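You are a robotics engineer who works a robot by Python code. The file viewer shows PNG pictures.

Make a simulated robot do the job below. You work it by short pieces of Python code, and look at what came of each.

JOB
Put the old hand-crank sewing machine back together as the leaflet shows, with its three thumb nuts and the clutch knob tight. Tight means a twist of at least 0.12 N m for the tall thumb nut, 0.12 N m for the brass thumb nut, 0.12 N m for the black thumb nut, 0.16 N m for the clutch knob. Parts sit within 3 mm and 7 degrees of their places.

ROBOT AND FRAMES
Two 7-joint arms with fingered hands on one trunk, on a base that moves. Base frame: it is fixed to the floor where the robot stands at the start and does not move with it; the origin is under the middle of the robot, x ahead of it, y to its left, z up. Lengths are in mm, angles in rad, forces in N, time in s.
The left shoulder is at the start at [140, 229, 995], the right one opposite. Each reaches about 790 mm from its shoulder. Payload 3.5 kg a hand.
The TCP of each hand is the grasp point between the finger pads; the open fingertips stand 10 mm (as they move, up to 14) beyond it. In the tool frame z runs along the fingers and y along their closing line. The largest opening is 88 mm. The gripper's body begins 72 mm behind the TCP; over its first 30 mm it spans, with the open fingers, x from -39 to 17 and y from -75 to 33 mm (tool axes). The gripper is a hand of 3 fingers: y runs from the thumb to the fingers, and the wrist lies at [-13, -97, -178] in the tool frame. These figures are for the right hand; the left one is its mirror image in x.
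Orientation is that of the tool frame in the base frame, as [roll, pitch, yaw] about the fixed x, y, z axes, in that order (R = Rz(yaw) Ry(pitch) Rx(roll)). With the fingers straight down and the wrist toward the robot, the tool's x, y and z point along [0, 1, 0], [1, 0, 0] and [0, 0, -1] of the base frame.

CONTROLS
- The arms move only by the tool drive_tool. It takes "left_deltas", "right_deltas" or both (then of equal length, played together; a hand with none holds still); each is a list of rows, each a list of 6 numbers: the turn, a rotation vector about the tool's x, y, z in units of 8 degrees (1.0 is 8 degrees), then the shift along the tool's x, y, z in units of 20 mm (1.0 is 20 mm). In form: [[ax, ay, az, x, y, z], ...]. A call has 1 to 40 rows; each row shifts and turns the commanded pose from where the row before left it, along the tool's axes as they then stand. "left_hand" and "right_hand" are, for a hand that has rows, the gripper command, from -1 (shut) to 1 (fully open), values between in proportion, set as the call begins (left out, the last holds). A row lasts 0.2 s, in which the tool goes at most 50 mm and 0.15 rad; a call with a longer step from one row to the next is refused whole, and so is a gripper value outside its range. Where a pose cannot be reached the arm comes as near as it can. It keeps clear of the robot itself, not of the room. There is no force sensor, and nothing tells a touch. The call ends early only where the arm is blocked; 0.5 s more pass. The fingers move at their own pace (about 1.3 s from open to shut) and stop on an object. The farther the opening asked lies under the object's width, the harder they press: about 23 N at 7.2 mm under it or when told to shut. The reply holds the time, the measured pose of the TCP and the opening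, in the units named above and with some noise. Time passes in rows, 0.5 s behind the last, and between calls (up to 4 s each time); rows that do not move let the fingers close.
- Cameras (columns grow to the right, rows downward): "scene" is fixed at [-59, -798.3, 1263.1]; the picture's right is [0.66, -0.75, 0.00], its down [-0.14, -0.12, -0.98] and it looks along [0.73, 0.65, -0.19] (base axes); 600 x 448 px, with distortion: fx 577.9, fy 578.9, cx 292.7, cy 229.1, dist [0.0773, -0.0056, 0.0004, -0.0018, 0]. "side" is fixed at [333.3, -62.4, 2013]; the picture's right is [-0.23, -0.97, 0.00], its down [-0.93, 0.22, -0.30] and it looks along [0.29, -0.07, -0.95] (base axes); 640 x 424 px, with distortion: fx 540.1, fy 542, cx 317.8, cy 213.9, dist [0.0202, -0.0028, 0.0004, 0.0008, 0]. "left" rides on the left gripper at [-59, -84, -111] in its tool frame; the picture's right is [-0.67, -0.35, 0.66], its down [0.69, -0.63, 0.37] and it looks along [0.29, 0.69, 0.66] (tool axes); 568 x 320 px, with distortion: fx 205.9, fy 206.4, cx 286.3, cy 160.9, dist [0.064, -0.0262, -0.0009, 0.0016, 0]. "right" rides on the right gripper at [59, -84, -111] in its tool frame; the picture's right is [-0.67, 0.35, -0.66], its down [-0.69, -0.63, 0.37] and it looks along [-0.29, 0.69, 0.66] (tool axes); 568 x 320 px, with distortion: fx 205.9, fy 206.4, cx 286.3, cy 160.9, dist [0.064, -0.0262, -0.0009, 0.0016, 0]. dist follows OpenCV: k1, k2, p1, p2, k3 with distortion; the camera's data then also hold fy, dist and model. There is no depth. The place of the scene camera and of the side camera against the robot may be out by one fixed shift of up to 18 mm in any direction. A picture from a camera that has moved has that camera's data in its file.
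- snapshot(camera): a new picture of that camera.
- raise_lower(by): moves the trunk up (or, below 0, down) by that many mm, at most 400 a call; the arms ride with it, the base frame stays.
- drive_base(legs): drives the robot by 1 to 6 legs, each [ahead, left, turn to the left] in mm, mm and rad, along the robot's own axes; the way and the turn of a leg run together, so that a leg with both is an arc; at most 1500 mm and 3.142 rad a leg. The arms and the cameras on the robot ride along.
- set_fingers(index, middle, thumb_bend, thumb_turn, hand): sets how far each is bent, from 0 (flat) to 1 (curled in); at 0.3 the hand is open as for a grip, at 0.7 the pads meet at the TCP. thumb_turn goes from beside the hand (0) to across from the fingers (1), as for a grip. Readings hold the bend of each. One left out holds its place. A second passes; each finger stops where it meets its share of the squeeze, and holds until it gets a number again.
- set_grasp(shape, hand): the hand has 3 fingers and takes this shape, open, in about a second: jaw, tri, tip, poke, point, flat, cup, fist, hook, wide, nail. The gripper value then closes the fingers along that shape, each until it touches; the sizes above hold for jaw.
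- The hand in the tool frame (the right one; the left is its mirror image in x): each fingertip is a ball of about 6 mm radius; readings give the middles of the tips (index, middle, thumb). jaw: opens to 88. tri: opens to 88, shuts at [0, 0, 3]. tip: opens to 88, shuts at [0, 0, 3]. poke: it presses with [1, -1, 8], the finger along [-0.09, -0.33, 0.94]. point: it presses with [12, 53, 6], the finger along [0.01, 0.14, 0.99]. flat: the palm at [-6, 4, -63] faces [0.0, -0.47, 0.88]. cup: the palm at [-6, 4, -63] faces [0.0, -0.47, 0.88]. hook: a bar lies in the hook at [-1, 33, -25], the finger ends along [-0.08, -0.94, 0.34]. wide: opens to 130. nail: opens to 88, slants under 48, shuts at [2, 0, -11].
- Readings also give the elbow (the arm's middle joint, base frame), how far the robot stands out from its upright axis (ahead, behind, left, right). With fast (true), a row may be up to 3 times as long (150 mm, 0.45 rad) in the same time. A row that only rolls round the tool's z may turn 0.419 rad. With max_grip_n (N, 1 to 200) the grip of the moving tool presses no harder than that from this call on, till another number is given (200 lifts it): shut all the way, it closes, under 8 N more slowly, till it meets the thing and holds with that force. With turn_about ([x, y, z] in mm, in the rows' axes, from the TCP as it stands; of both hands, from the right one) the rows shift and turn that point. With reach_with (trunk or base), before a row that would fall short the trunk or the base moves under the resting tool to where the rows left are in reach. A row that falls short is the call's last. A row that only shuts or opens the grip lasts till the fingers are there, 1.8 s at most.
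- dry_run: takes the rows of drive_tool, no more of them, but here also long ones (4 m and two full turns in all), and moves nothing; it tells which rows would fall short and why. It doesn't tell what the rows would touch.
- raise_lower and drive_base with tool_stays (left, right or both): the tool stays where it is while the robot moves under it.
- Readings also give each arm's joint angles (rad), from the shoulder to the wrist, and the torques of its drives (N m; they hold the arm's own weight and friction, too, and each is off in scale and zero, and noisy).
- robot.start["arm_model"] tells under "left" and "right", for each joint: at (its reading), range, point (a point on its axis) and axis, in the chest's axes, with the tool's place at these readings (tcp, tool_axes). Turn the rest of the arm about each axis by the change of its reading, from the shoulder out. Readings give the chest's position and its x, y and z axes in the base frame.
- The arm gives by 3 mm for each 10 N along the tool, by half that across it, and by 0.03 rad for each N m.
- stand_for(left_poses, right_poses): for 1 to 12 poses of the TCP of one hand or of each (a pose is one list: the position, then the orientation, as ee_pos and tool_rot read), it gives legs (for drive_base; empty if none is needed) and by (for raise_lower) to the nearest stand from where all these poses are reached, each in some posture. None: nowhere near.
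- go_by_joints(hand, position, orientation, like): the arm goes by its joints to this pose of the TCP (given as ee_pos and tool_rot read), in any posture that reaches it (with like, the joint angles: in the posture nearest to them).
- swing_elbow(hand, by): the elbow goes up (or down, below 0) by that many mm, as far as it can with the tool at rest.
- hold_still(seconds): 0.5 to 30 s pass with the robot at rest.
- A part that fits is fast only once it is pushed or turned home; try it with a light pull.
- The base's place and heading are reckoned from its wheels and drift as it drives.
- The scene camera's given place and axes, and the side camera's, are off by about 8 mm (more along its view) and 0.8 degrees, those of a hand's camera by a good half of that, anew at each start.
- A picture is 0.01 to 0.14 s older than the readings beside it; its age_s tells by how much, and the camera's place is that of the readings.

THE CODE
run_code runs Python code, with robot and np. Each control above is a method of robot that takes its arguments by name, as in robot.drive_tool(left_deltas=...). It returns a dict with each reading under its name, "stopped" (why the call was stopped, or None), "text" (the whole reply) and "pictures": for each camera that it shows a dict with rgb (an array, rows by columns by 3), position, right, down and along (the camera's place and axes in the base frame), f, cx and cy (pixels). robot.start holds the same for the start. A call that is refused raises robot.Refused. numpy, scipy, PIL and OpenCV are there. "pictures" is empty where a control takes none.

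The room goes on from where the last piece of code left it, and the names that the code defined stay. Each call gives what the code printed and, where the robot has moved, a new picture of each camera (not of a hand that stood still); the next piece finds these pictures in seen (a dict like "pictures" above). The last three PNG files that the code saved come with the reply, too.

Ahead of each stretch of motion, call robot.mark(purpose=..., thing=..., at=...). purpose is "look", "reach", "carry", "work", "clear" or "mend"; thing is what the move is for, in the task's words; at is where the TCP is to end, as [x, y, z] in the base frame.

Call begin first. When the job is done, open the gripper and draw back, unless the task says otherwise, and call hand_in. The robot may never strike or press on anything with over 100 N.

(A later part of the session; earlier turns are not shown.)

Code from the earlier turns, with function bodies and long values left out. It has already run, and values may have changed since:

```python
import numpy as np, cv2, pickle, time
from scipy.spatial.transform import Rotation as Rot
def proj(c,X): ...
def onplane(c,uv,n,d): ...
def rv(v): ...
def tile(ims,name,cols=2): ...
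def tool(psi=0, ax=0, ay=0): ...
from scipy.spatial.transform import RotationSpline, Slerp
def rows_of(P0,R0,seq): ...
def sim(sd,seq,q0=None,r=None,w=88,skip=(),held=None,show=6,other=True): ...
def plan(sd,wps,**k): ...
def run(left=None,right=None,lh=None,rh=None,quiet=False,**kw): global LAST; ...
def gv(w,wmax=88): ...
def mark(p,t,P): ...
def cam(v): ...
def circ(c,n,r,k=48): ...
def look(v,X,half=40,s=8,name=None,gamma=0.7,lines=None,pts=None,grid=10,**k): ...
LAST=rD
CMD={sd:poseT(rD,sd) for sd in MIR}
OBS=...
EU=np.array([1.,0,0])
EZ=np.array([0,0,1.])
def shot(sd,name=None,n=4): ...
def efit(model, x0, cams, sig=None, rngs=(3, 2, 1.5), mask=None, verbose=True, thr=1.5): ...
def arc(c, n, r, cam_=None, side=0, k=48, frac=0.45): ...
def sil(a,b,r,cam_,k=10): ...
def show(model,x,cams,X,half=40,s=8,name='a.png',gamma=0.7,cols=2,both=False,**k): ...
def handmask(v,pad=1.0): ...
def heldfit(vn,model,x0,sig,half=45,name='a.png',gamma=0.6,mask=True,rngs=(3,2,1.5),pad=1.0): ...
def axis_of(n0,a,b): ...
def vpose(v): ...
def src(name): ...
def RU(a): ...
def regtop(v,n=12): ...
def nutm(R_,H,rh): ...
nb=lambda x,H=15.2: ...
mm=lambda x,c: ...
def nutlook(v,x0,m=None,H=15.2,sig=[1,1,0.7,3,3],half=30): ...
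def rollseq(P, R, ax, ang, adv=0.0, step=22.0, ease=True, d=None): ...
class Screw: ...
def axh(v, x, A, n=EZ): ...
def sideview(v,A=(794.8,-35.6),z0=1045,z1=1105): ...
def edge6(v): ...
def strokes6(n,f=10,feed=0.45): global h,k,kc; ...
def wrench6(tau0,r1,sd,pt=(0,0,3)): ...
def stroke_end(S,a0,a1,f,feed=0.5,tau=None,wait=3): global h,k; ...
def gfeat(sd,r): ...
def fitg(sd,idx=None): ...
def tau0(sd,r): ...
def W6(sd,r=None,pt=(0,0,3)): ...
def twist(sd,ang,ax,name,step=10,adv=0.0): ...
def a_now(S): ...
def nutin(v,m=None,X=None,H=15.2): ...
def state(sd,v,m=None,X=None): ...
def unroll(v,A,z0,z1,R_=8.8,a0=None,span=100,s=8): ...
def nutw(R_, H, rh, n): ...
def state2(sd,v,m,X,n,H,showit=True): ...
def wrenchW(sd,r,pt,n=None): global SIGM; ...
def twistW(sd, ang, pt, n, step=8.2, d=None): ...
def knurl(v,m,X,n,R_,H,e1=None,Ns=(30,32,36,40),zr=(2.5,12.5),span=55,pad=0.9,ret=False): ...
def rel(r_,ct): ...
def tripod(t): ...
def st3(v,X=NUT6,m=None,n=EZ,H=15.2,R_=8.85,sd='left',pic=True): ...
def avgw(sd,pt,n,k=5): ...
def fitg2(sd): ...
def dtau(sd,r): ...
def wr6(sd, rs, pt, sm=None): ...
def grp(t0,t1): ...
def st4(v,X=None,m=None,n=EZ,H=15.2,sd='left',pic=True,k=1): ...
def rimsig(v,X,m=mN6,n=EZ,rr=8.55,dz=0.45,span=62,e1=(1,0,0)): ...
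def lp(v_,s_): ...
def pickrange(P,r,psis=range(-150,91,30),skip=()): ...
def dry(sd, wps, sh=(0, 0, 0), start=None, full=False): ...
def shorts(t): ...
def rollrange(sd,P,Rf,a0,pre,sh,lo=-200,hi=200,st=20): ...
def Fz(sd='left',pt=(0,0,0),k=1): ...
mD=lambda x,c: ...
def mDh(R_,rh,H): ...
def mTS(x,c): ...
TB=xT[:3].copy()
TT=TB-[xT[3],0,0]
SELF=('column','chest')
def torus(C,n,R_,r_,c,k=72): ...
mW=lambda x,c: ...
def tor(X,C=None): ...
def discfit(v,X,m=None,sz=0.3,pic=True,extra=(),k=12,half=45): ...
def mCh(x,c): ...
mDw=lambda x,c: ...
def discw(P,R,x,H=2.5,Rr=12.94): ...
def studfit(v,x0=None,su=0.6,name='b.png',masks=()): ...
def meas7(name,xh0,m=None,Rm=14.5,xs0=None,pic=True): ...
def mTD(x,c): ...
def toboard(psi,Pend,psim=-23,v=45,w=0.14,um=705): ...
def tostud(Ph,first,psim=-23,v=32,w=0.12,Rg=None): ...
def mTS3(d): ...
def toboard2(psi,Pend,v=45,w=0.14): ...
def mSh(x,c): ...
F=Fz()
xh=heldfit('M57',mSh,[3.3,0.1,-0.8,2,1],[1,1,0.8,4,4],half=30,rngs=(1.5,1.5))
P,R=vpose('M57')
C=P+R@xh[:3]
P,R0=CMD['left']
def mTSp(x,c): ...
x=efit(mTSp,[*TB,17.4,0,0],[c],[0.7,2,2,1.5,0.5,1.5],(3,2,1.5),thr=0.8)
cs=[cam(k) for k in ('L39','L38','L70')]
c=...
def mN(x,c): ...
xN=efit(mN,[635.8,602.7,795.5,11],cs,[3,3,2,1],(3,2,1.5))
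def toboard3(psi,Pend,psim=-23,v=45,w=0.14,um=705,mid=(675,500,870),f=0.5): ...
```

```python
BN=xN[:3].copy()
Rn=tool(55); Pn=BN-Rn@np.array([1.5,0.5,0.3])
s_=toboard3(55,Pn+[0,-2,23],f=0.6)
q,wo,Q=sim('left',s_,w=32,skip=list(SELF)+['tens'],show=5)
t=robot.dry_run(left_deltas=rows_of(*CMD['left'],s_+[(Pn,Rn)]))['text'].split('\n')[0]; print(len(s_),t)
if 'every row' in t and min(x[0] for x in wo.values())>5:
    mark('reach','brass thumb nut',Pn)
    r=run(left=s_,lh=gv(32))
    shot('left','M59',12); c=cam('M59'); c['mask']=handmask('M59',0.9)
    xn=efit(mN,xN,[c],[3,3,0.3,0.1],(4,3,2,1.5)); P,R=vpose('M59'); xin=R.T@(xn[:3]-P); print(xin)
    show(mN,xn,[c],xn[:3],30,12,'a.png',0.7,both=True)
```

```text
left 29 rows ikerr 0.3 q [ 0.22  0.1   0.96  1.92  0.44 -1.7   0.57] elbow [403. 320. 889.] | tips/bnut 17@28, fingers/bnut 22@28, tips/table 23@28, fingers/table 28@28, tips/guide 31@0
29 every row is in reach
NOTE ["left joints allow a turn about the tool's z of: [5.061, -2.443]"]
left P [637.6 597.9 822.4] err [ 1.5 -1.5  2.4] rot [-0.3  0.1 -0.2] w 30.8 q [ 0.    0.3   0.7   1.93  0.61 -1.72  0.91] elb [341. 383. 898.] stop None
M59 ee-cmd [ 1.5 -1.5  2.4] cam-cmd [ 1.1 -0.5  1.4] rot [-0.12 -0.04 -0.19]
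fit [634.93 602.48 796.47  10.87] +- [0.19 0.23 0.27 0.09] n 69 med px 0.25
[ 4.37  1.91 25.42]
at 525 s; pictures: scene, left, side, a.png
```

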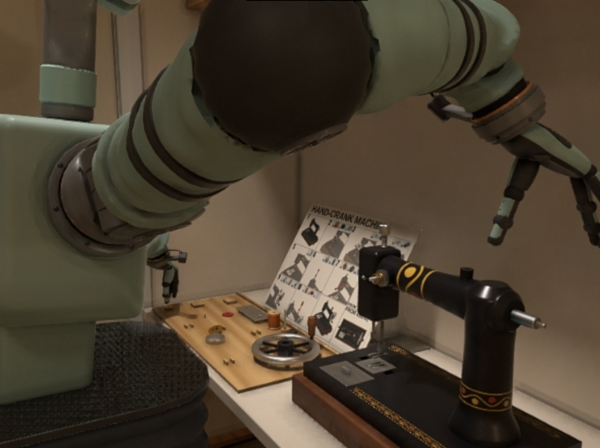

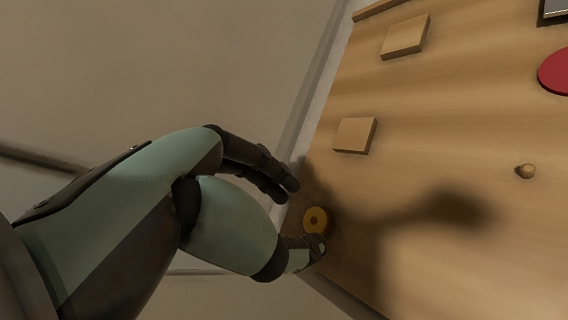

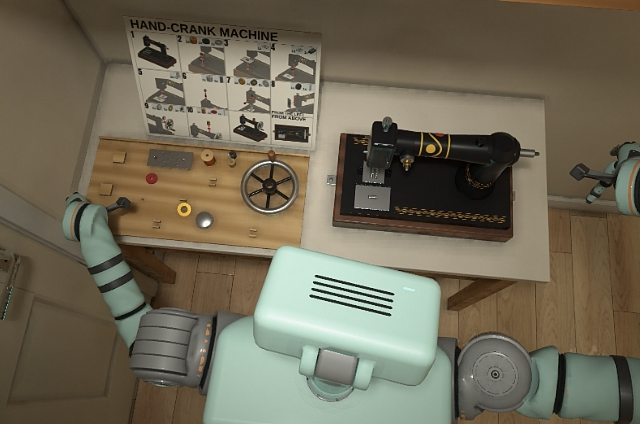

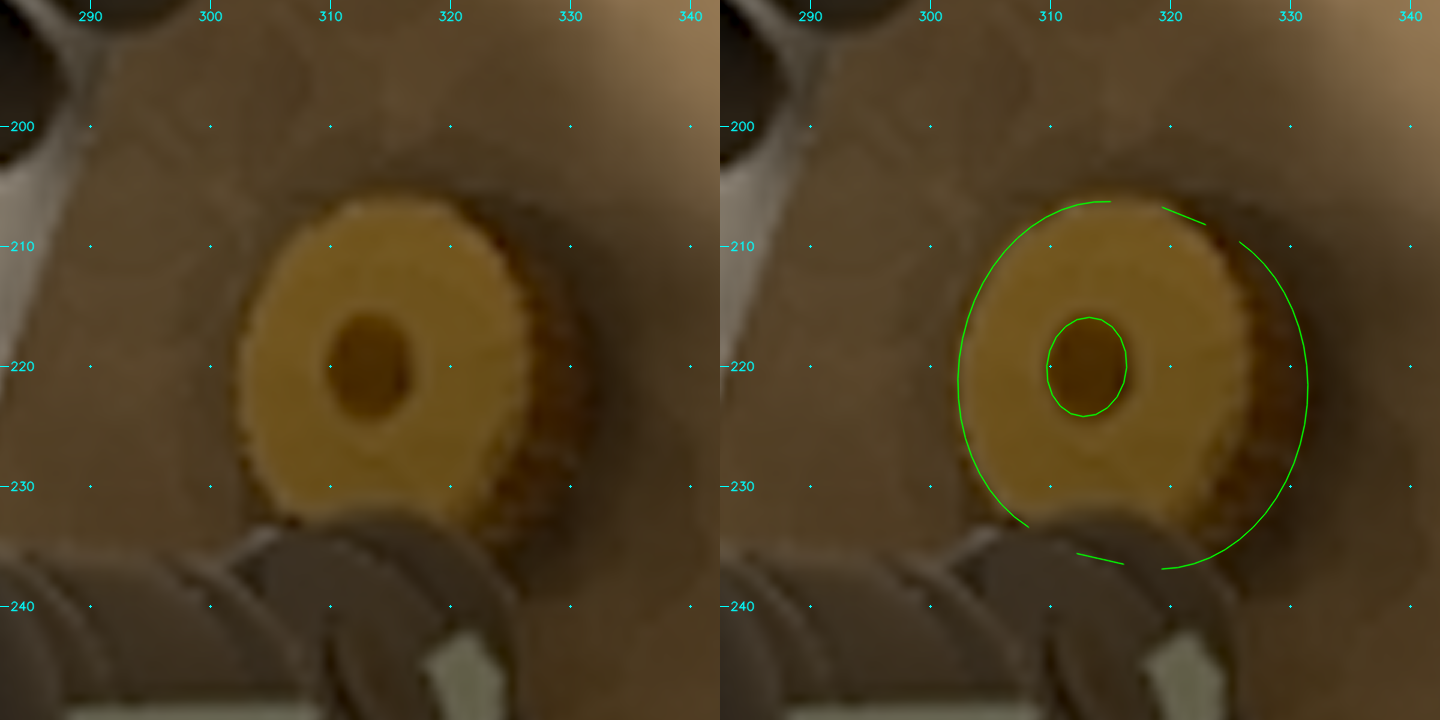

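```python
P,R=CMD['left']; Pv,Rv=vpose('M59')
d=Rv@(xin-np.array([1.5,0.4,0.6]))
fr=[(0.6,0.15),(1,0.4),(1,0.68),(1,0.9),(1,1.0)]
r=run(left=[(P+d*np.array([a,a,f]),R) for a,f in fr])
print(LAST['left_fingertips'],Fz())
def nutin(v,x0,m=None,sig=[3,3,0.3,0.1],half=30):
    m=m or mN; shot('left',v,12); c=cam(v); c['mask']=handmask(v,0.9)
    xn=efit(m,x0,[c],sig,(3,2,1.5)); P,R=vpose(v); xin=R.T@(xn[:3]-P); print('in tool',xin)
    show(m,xn,[c],xn[:3],half,360/half,'a.png',0.6,both=True); return xn,xin
xn,xin=nutin('M60',[*xn[:2],796.6,10.9])
```

```text
NOTE ["left joints allow a turn about the tool's z of: [4.887, -2.443]"]
left P [634.9 600.3 798.1] err [ 0.3 -2.   2.9] rot [-0.1 -0.  -0.2] w 31.4 q [-0.03  0.3   0.68  1.87  0.56 -1.6   0.88] elb [335. 381. 901.] stop None
[[-5.6, 22.3, 2.4], [8.9, 21.6, 2.7], [0.5, -22.8, 2.9]] [-0.3 -0.1  5.4]
M60 ee-cmd [ 0.3 -2.   2.9] cam-cmd [ 1.3 -1.2  1.4] rot [-0.04 -0.16 -0.2 ]
fit [634.75 601.91 796.45  10.85] +- [0.13 0.18 0.23 0.08] n 72 med px 0.12
in tool [1.25 0.58 0.86]
at 526 s; pictures: scene, left, side, a.png
```

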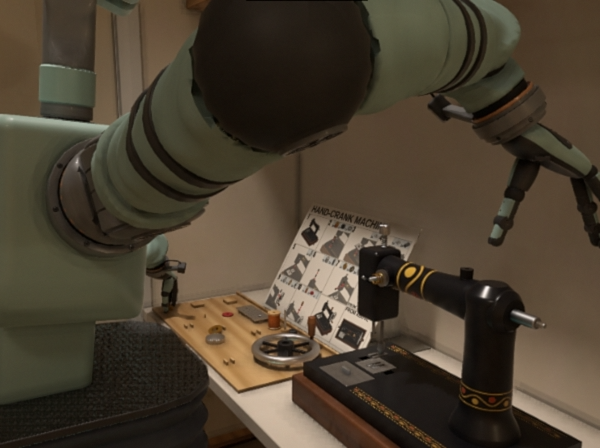

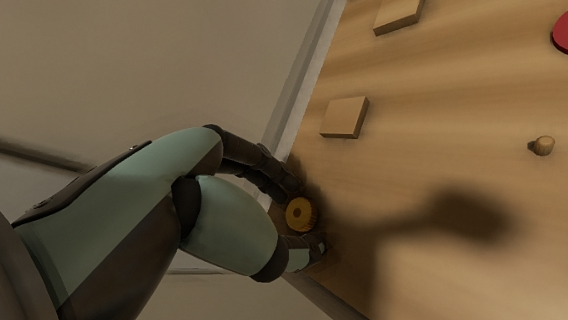

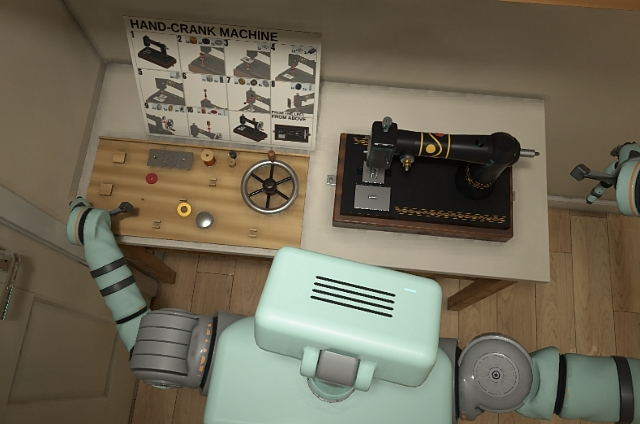

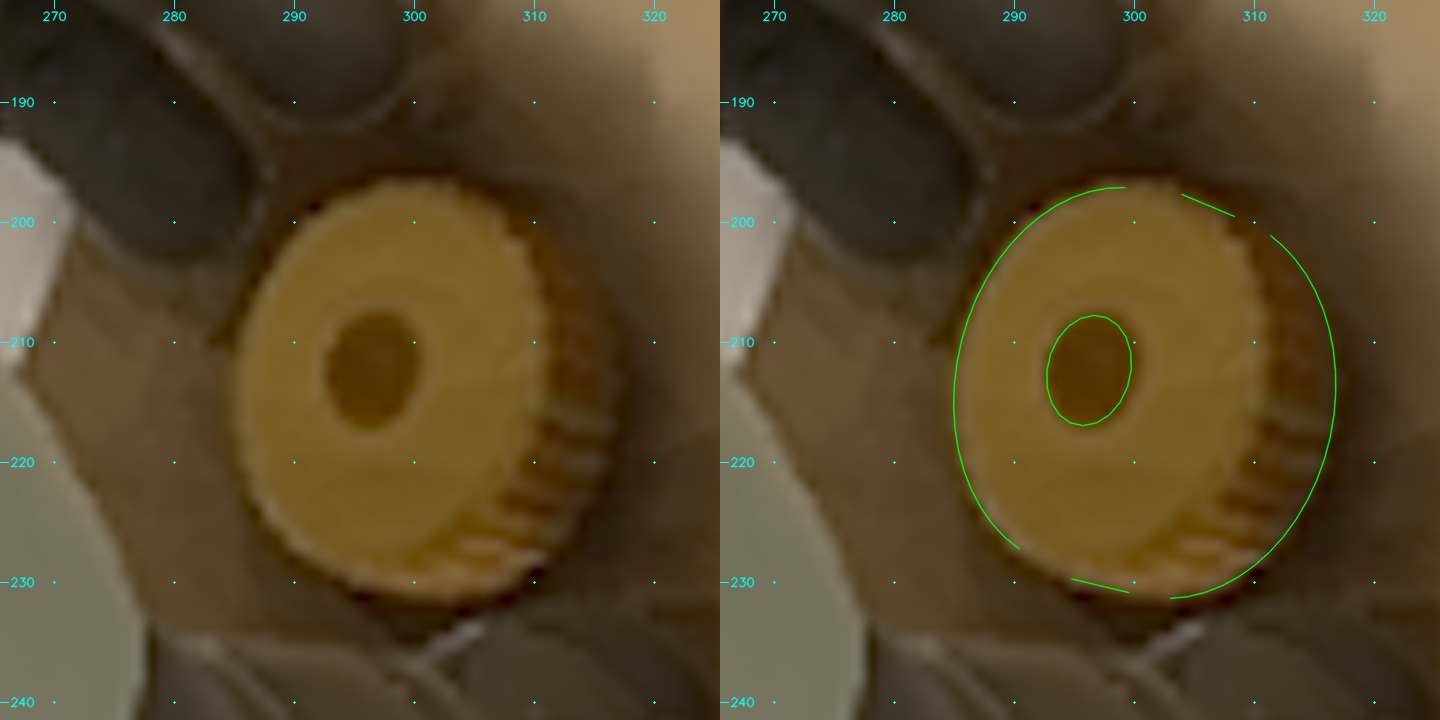

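```python
P,R=CMD['left']
r=run(left=[(P+[0,0,0.9],R),(P+[0,0,0.9],R)],lh=-1,max_grip_n=5); print(LAST['left_fingertips'],Fz())
xn,xin=nutin('M61',[*xn[:2],796.5,10.9])
```

```text
NOTE ["left joints allow a turn about the tool's z of: [4.887, -2.443]"]
left P [636.2 602.6 798.2] err [1.5 0.4 2.1] rot [-0.1 -0.2 -0.1] w 11.4 q [-0.02  0.3   0.68  1.87  0.56 -1.61  0.88] elb [335. 381. 901.] stop None
[[-5.4, 14.2, 3.7], [9.3, 13.4, 3.9], [0.0, -16.0, 3.8]] [1.3 1.9 5.8]
M61 ee-cmd [1.5 0.4 2.1] cam-cmd [ 1.4 -1.6  1.9] rot [-0.16 -0.11 -0.17]
fit [635.05 602.61 796.4   10.87] +- [0.19 0.23 0.25 0.09] n 41 med px 0.13
in tool [1.43 0.18 1.7 ]
at 527 s; pictures: scene, left, side, a.png
```

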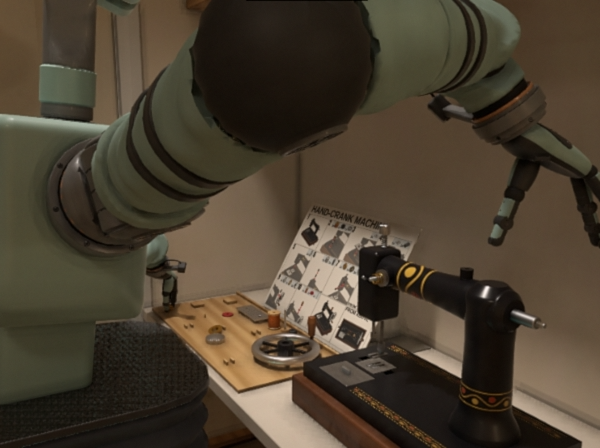

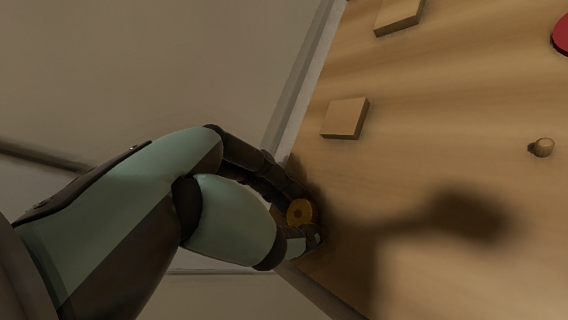

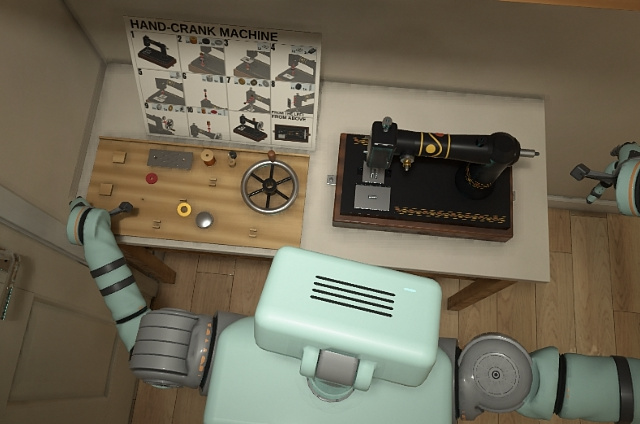

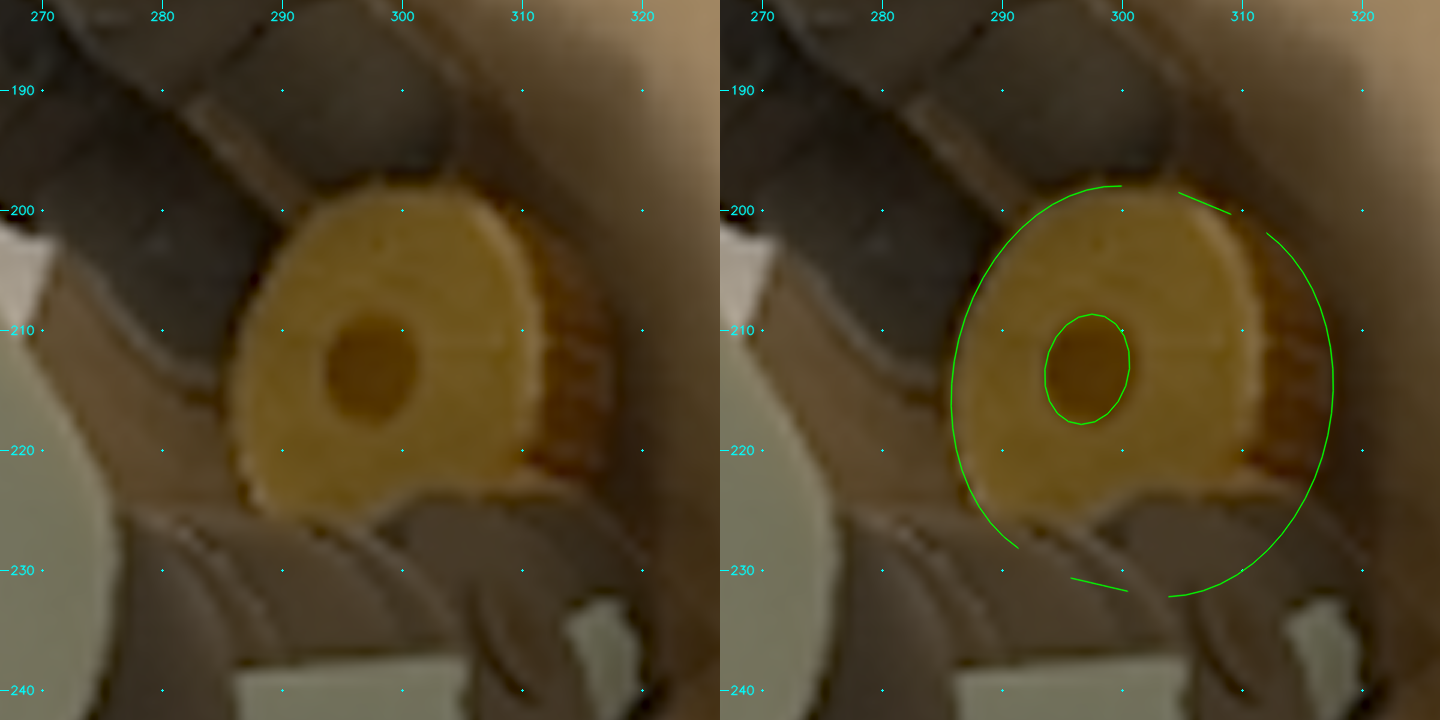

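```python
mark('carry','brass thumb nut',TT+[-3,0,0])
P,R=CMD['left']
r=run(left=[(P+[0,0,d],R) for d in (1.2,2.4,4,9,15)])
print(LAST['left_fingertips'])
mBh=nutm(10.9,8.4,3.15)
shot('left','M62',12)
xh=heldfit('M62',mBh,[*xin,0,0],[2,2,0.8,6,6],half=30)
```

```text
NOTE ["left joints allow a turn about the tool's z of: [4.887, -2.443]"]
left P [635.6 601.3 811.1] err [ 0.9 -1.   0. ] rot [-0.2  0.1 -0.1] w 11.3 q [-0.02  0.3   0.7   1.9   0.59 -1.66  0.89] elb [339. 383. 900.] stop None
[[-4.6, 12.5, 4.0], [10.1, 12.7, 3.8], [0.0, -16.0, 3.8]]
M62 ee-cmd [ 0.9 -1.   0. ] cam-cmd [-0.3 -2.  -1.6] rot [-0.32 -0.04 -0.09]
fit [ 1.61 -0.07  1.74 -1.12 -1.58] +- [0.37 0.52 0.73 4.12 2.85] n 35 med px 0.10
at 529 s; pictures: scene, left, side, a.png
```

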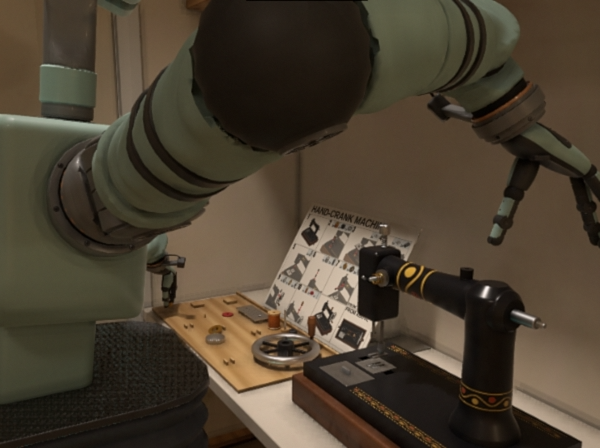

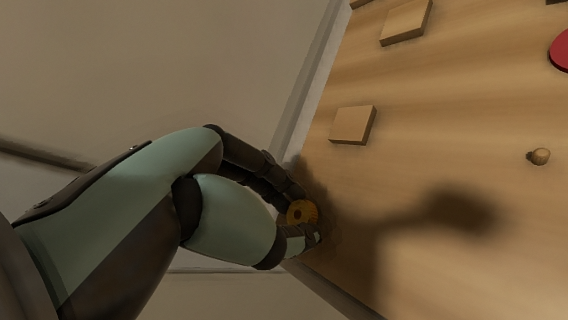

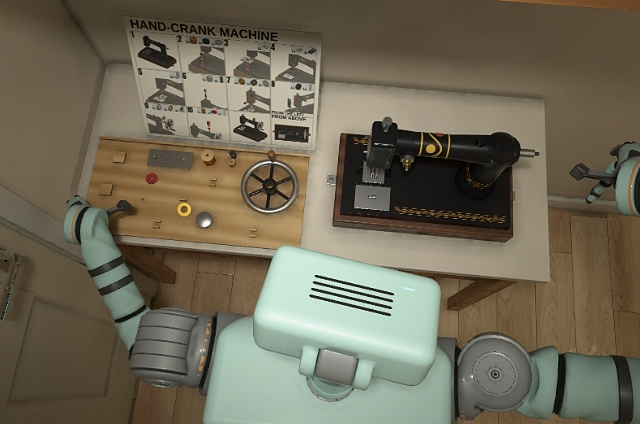

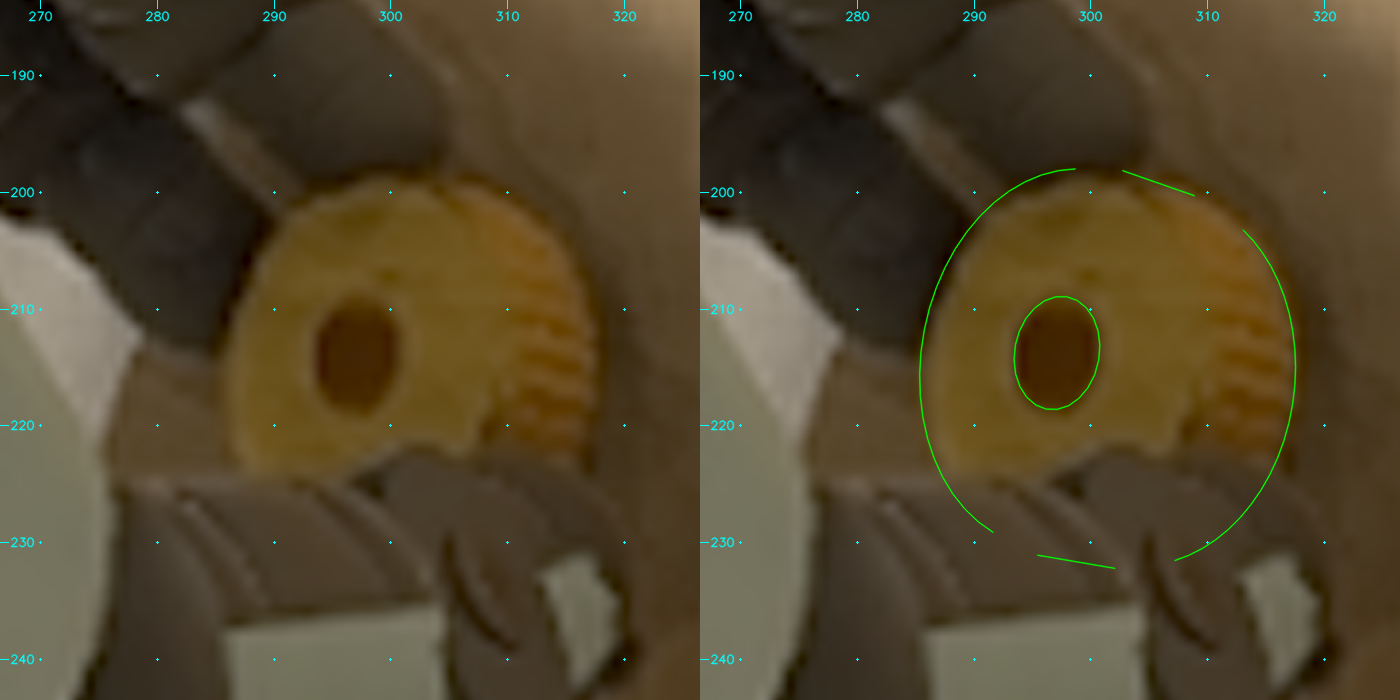

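```python
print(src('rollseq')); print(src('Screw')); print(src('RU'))
P,R0=CMD['left']
def nutpath(aend,amid=-50):
    Rm=tool(-20); Rg=RU(amid); sl=Slerp([0,1],Rot.from_matrix(np.array([Rm,Rg])))
    Ph=TT-RU(aend)@np.array([1.6,0,19.])+[2.2,1.2,0]
    wps=[(P+[8,-14,28],tool(50)),(np.array([675,490,875.]),tool(22)),(np.array([690,360,905.]),Rm),(np.array([708,180,965.]),sl(0.47).as_matrix()),(np.array([702,10,1020.]),sl(0.88).as_matrix()),(np.array([704,-70,1024.]),Rg)]
    for f in (1/3,2/3,1): wps.append((np.array([704,-70,1024.])*(1-f)**2+Ph*(1-(1-f)**2),RU(amid+f*(aend-amid))))
    return plan('left',wps,v=35,w=0.135)
for aend,amid in ((-170,-50),(-170,-80),(-150,-60)):
    s_=nutpath(aend,amid)
    q,wo,Q=sim('left',s_,w=14,skip=list(SELF)+['bnut'],show=5)
    rows=rows_of(*CMD['left'],s_[1::2] if len(s_)%2==0 else s_[::2])
    print(len(s_),robot.dry_run(left_deltas=rows)['text'].split('\n')[0])
```

```text
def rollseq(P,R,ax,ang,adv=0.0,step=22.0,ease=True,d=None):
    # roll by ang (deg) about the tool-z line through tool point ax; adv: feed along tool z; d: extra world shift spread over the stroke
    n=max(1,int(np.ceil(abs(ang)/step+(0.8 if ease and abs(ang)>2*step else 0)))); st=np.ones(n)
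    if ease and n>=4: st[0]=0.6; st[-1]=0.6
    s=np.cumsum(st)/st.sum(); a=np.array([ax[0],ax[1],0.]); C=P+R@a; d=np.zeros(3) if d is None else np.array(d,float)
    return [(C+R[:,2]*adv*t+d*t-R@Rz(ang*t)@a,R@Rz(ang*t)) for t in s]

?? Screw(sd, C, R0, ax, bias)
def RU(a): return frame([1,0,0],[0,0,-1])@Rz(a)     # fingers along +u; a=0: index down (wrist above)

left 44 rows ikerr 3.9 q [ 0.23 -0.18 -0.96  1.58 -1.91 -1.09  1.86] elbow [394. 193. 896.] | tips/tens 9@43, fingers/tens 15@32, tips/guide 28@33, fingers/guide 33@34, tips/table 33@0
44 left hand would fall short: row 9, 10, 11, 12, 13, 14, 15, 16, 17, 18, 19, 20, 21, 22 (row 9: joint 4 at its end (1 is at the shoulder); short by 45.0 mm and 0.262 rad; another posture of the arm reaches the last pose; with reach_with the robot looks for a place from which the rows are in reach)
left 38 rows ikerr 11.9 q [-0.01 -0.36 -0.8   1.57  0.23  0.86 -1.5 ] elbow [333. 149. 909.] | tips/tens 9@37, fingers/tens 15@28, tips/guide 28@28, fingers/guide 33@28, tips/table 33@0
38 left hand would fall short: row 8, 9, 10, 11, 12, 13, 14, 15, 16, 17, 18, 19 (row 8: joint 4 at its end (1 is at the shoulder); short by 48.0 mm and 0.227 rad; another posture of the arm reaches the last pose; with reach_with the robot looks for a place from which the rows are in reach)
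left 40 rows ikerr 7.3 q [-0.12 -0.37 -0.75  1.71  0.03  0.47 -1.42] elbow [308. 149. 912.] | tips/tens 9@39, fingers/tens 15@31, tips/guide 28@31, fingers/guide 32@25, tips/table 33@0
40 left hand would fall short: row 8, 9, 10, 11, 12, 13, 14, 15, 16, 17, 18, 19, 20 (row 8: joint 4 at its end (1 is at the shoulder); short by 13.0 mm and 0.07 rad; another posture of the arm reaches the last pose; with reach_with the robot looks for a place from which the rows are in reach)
at 529 s; pictures: scene, side
```

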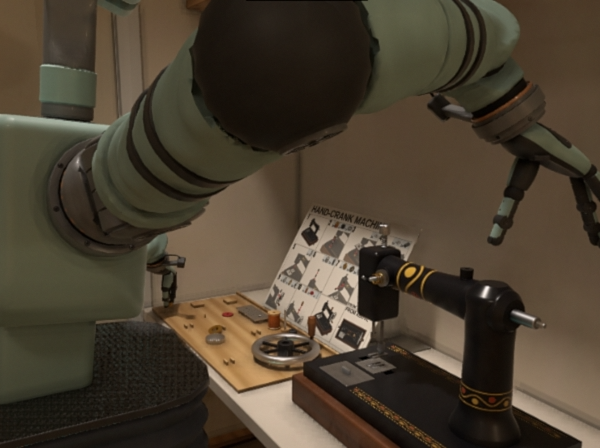

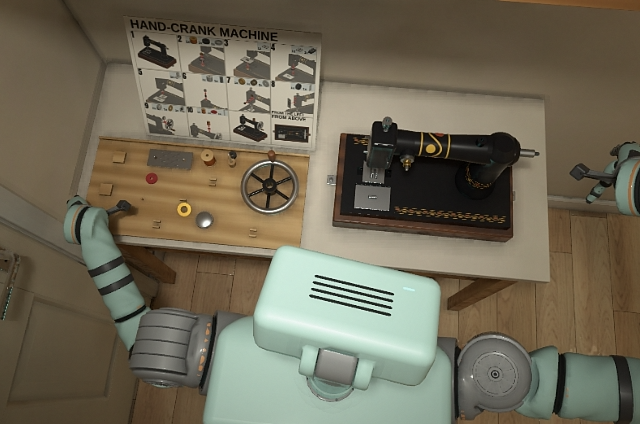

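```python
P,R0=CMD['left']
Rg=RU(-30); Ph=TT-Rg@np.array([1.6,0,27.])+[2.2,1.2,0]
s_=tostud(Ph,[(P+[8,-14,28],tool(50)),(np.array([670,490,875.]),tool(22)),(np.array([680,360,905.]),tool(-20))],v=35,w=0.13)
s2=rollseq(Ph,Rg,(1.6,0),-140,adv=9)
s3=rollseq(*s2[-1],(1.6,0),200,adv=12)
q,wo,Q=sim('left',s_+s2,w=14,skip=list(SELF)+['bnut'],show=6)
print(len(s_),robot.dry_run(left_deltas=rows_of(*CMD['left'],s_))['text'].split('\n')[0])
sub=s_[(len(s_)-1)%2::2]+s2+s3
print(len(sub),robot.dry_run(left_deltas=rows_of(*CMD['left'],sub))['text'].split('\n')[0])
import inspect
print([a for a in dir(Screw) if not a.startswith('__')])
```

```text
left 40 rows ikerr 0.0 q [ 0.53 -0.02 -1.19  1.59 -1.38 -1.47  1.82] elbow [477. 225. 913.] | tips/tens 8@39, fingers/tens 14@39, tips/guide 31@29, tips/table 33@0, fingers/guide 35@29, fingers/table 37@0
32 every row is in reach
34 every row is in reach
['back', 'pose', 'seq', 'turn']
at 529 s; pictures: scene, side
```

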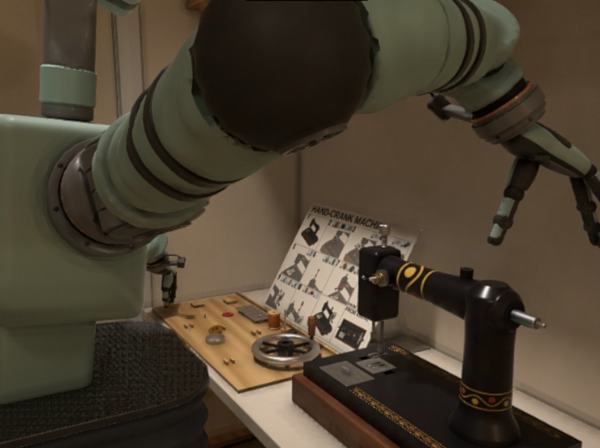

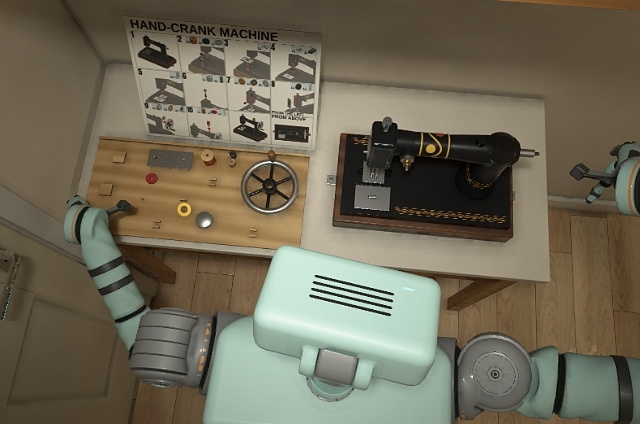

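```python
r=run(left=s_); OBS.pop('bnut',None)
def mTS4(x,c):
    B=np.array(x[:3]); T=B-[27,0,0]; D=B-[5.7,0,0]; S=B+[-17.7,0,0]
    return [arc(B,EU,14.88,c,1,64,frac=0.4),arc(D,EU,12.94,c,1,64,frac=0.7),arc(T+[0.2,0,0],EU,2.2,c,-1,16),arc(S+[0.6,0,0],EU,7.75,c,-1)]+sil(S+[1,0,0],S+[10.7,0,0],7.75,c,14)+[arc(S+[11.2,0,0],EU,7.75,c,1,frac=0.35)]+sil(S+[3,0,0],T+[1.5,0,0],2.9,c,12)
mTS2=mTS4
def measN(v,xh0,xs0,m=None,H=8.4,Rm=12,sig=[1.5,1.5,0.5,4,4]):
    shot('left',v,12); xh=heldfit(v,m or mBh,xh0,sig,half=30)
    P,R=vpose(v); n=R@rv(np.radians([xh[3],xh[4],0]))@EZ; C=P+R@xh[:3]
    xs=studfit(v,xs0,masks=[circ(C+k*n,n,Rm,24) for k in (0,H/2,H)]); print('stud - nut mouth',(xs-C-H*n).round(2),'stud - nut top',(xs-C).round(2),LAST['left_fingertips']); return xh,xs
xh,xs=measN('M63',xh,TB)
```

```text
NOTE ["left joints allow a turn about the tool's z of: [0.524, -2.618]"]
left P [ 701.1  -86.3 1025. ] err [-1.8 -3.5  1.1] rot [-0.  -0.2 -0.2] w 13.2 q [ 1.11  0.07 -1.2   2.02  0.82 -2.29 -0.4 ] elb [ 612.  211. 1026.] stop None
M63 ee-cmd [-1.8 -3.5  1.1] cam-cmd [-1.3 -2.9  1.1] rot [ 0.13 -0.21 -0.17]
fit [ 2.07 -0.1   1.68 -2.13 -1.31] +- [0.29 0.39 0.48 3.13 2.51] n 38 med px 0.14
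fit [ 754.8   -86.47 1024.42] +- [0.56 0.31 0.15] n 148 med px 0.31
stud - nut mouth [43.41  1.28 -1.34] stud - nut top [51.8   1.26 -1.68] [[-5.1, 12.7, 2.3], [9.4, 12.6, 3.9], [0.1, -15.2, 2.6]]
at 536 s; pictures: scene, left, side, a.png, b.png
```

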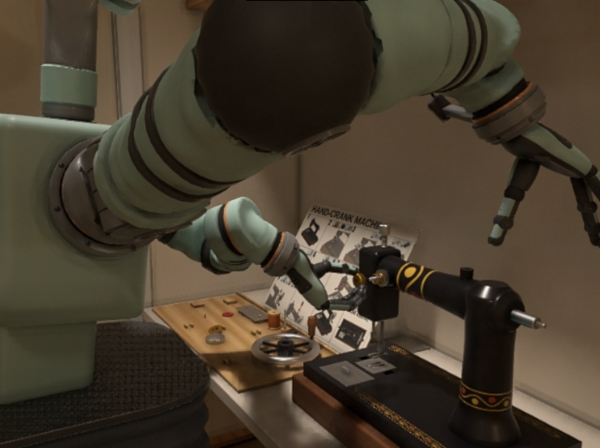

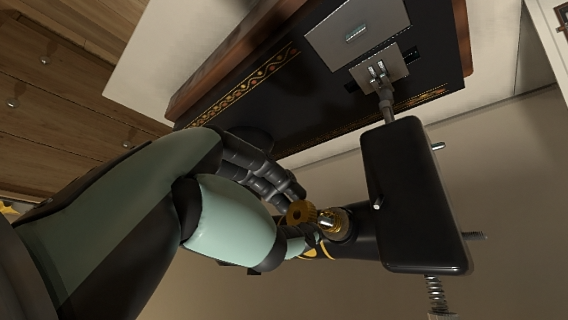

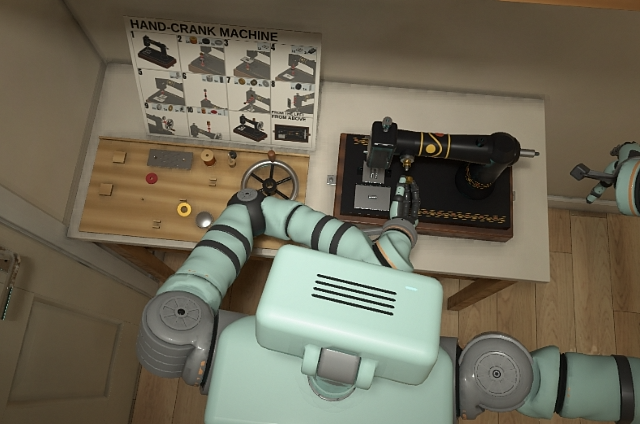

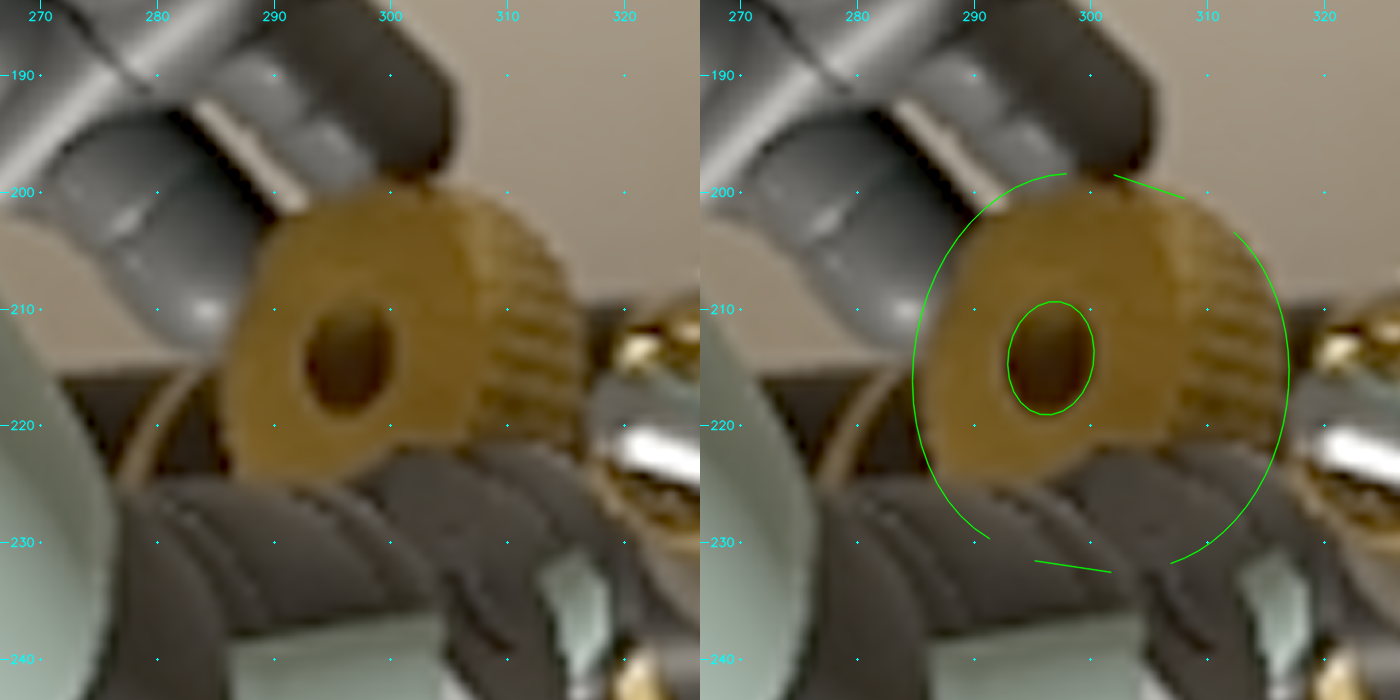

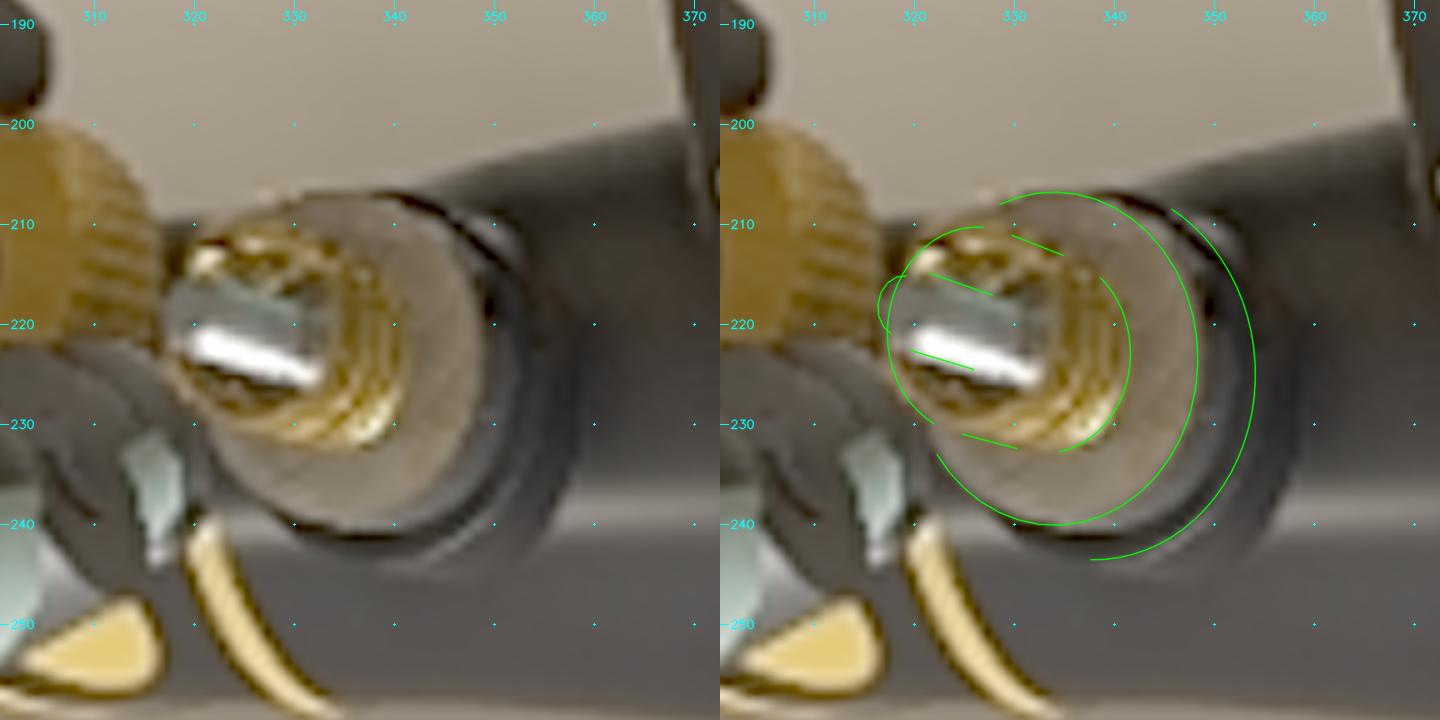

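```python
P,R=CMD['left']
s2=rollseq(P,R,(2.0,0),-140,adv=9.5,d=[0,1.4,-1.3])
print(robot.dry_run(left_deltas=rows_of(*CMD['left'],s2))['text'].split('\n')[0])
r=run(left=s2)
xh,xs=measN('M64',xh,xs)
```

```text
every row is in reach
NOTE ["left joints allow a turn about the tool's z of: [2.967, -0.175]"]
left P [ 708.   -87.6 1022.8] err [-4.4 -2.5 -0.4] rot [ 0.4 -0.1 -0.5] w 12.1 q [ 0.6   0.01 -1.26  1.61 -1.27 -1.58  1.83] elb [497. 229. 920.] stop None
M64 ee-cmd [-4.4 -2.5 -0.4] cam-cmd [-4.5 -1.6 -1.1] rot [ 0.33  0.03 -0.56]
fit [ 2.82 -1.11  1.65 -3.63 -3.56] +- [0.31 0.47 0.48 3.58 2.88] n 29 med px 0.26
fit [ 754.93  -85.06 1025.56] +- [0.59 0.27 0.31] n 89 med px 0.48
stud - nut mouth [36.92 -0.18  3.25] stud - nut top [45.28 -0.87  3.67] [[-3.6, 12.2, 3.2], [8.7, 12.1, 2.7], [0.1, -15.2, 2.6]]
at 538 s; pictures: scene, left, side, a.png, b.png
```

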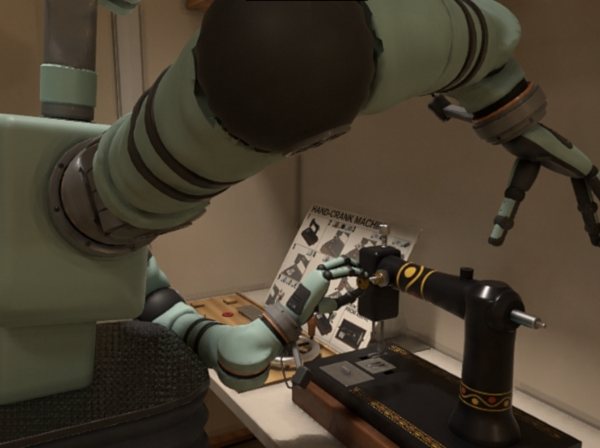

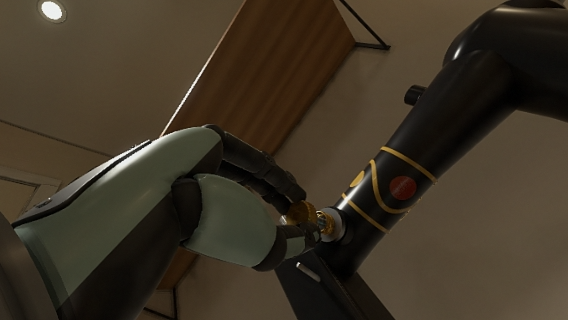

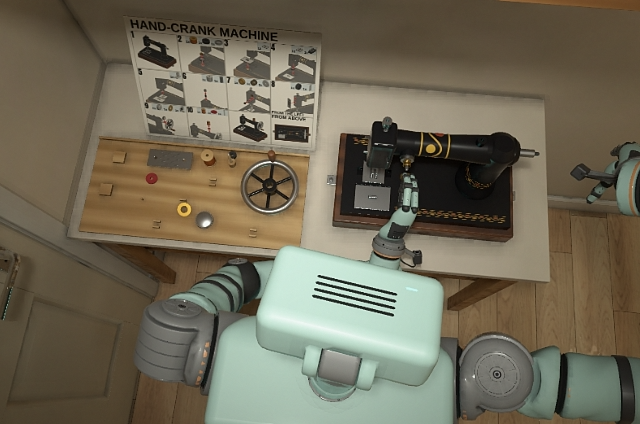

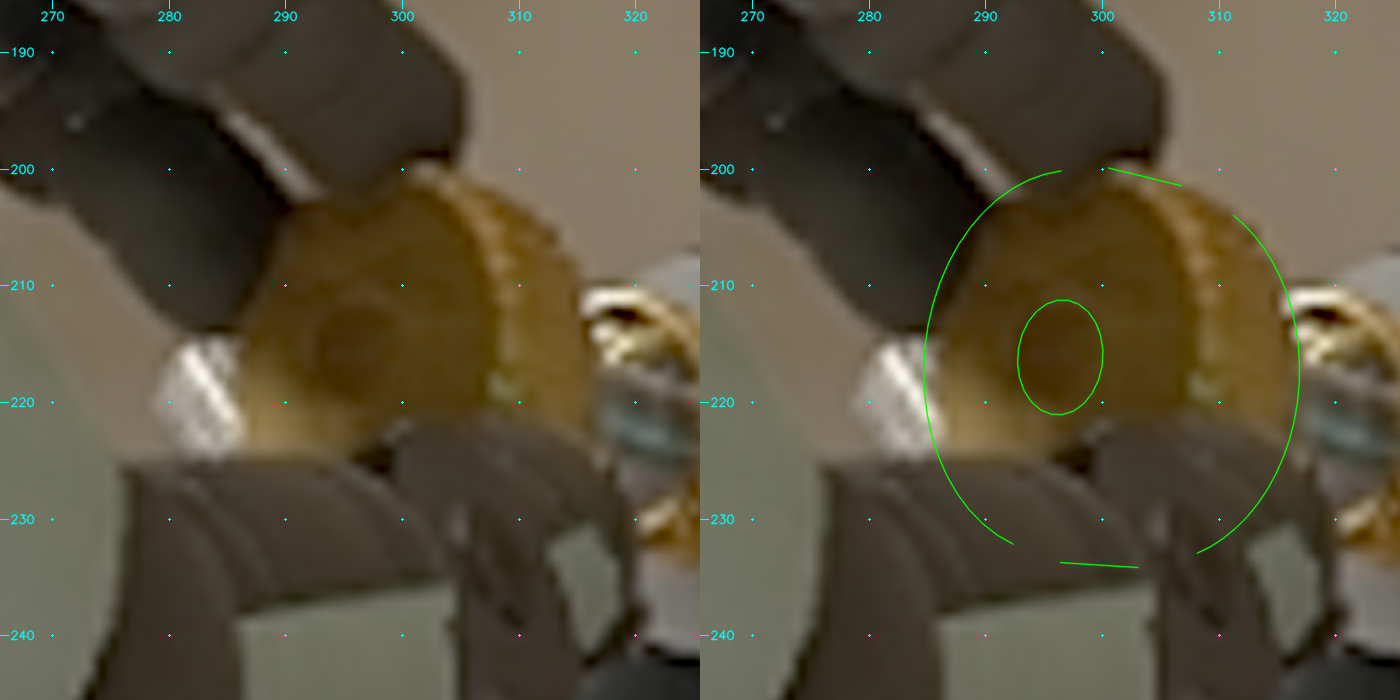

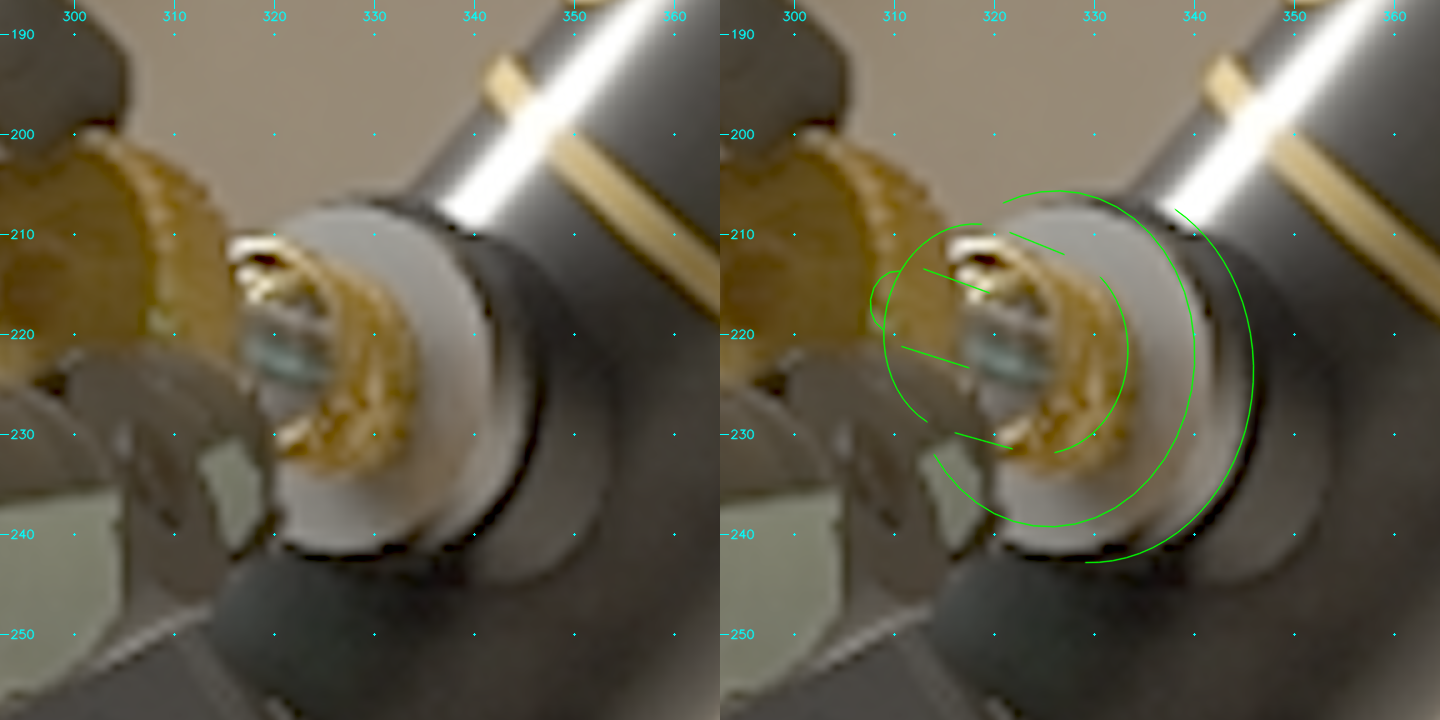

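```python
P,R=vpose('M64'); n=R@rv(np.radians([xh[3],xh[4],0]))@EZ; C=P+R@xh[:3]
c=cam('M64'); p=proj(c,xs-[5.7,0,0])+[1.5,2.0]
x0=onplane(c,p,[749,0,0],EU)+[5.7,0,0] if True else None; print(x0)
def mTS5(x,c):
    B=np.array(x[:3]); D=B-[5.7,0,0]; S=B+[-17.7,0,0]
    return [(arc(B-[0.3,0,0],EU,12.94,c,1,64,frac=0.4),0),arc(D,EU,12.94,c,1,64,frac=0.7)]+sil(S+[1,0,0],S+[10.7,0,0],7.75,c,14)+[arc(S+[11.2,0,0],EU,7.75,c,1,frac=0.35)]
mTS2=mTS5
xs=studfit('M64',x0,masks=[circ(C+k*n,n,12,24) for k in (0,4,8.4)]); print(xs-C-8.4*n,xs-C)
shot('scene','C27',24); shot('side','S8',24)
LL=[circ(C,n,10.9,32),circ(C+8.4*n,n,10.9,32),circ(C,n,3.1,16)]
ims=[]
for k in ('C27','S8'):
    c=cam(k); L2=[circ(xs-[5.7,0,0],EU,12.94,32),circ(xs-[17.7,0,0],EU,7.75,32)]+sil(xs-[17,0,0],xs-[27,0,0],2.9,c,8)
    ims+=[look(c,TT,20,18,None,0.6),look(c,TT,20,18,None,0.6,LL+L2)]
tile(ims,'a.png',2)
```

```text
[   5.7  -308.55  618.16]
fit [   5.57 -309.31  621.48] +- [0.59 0.6  0.75] n 108 med px 0.39
[-712.44 -224.43 -400.83] [-704.08 -225.12 -400.41]
at 538 s; pictures: b.png, a.png
```

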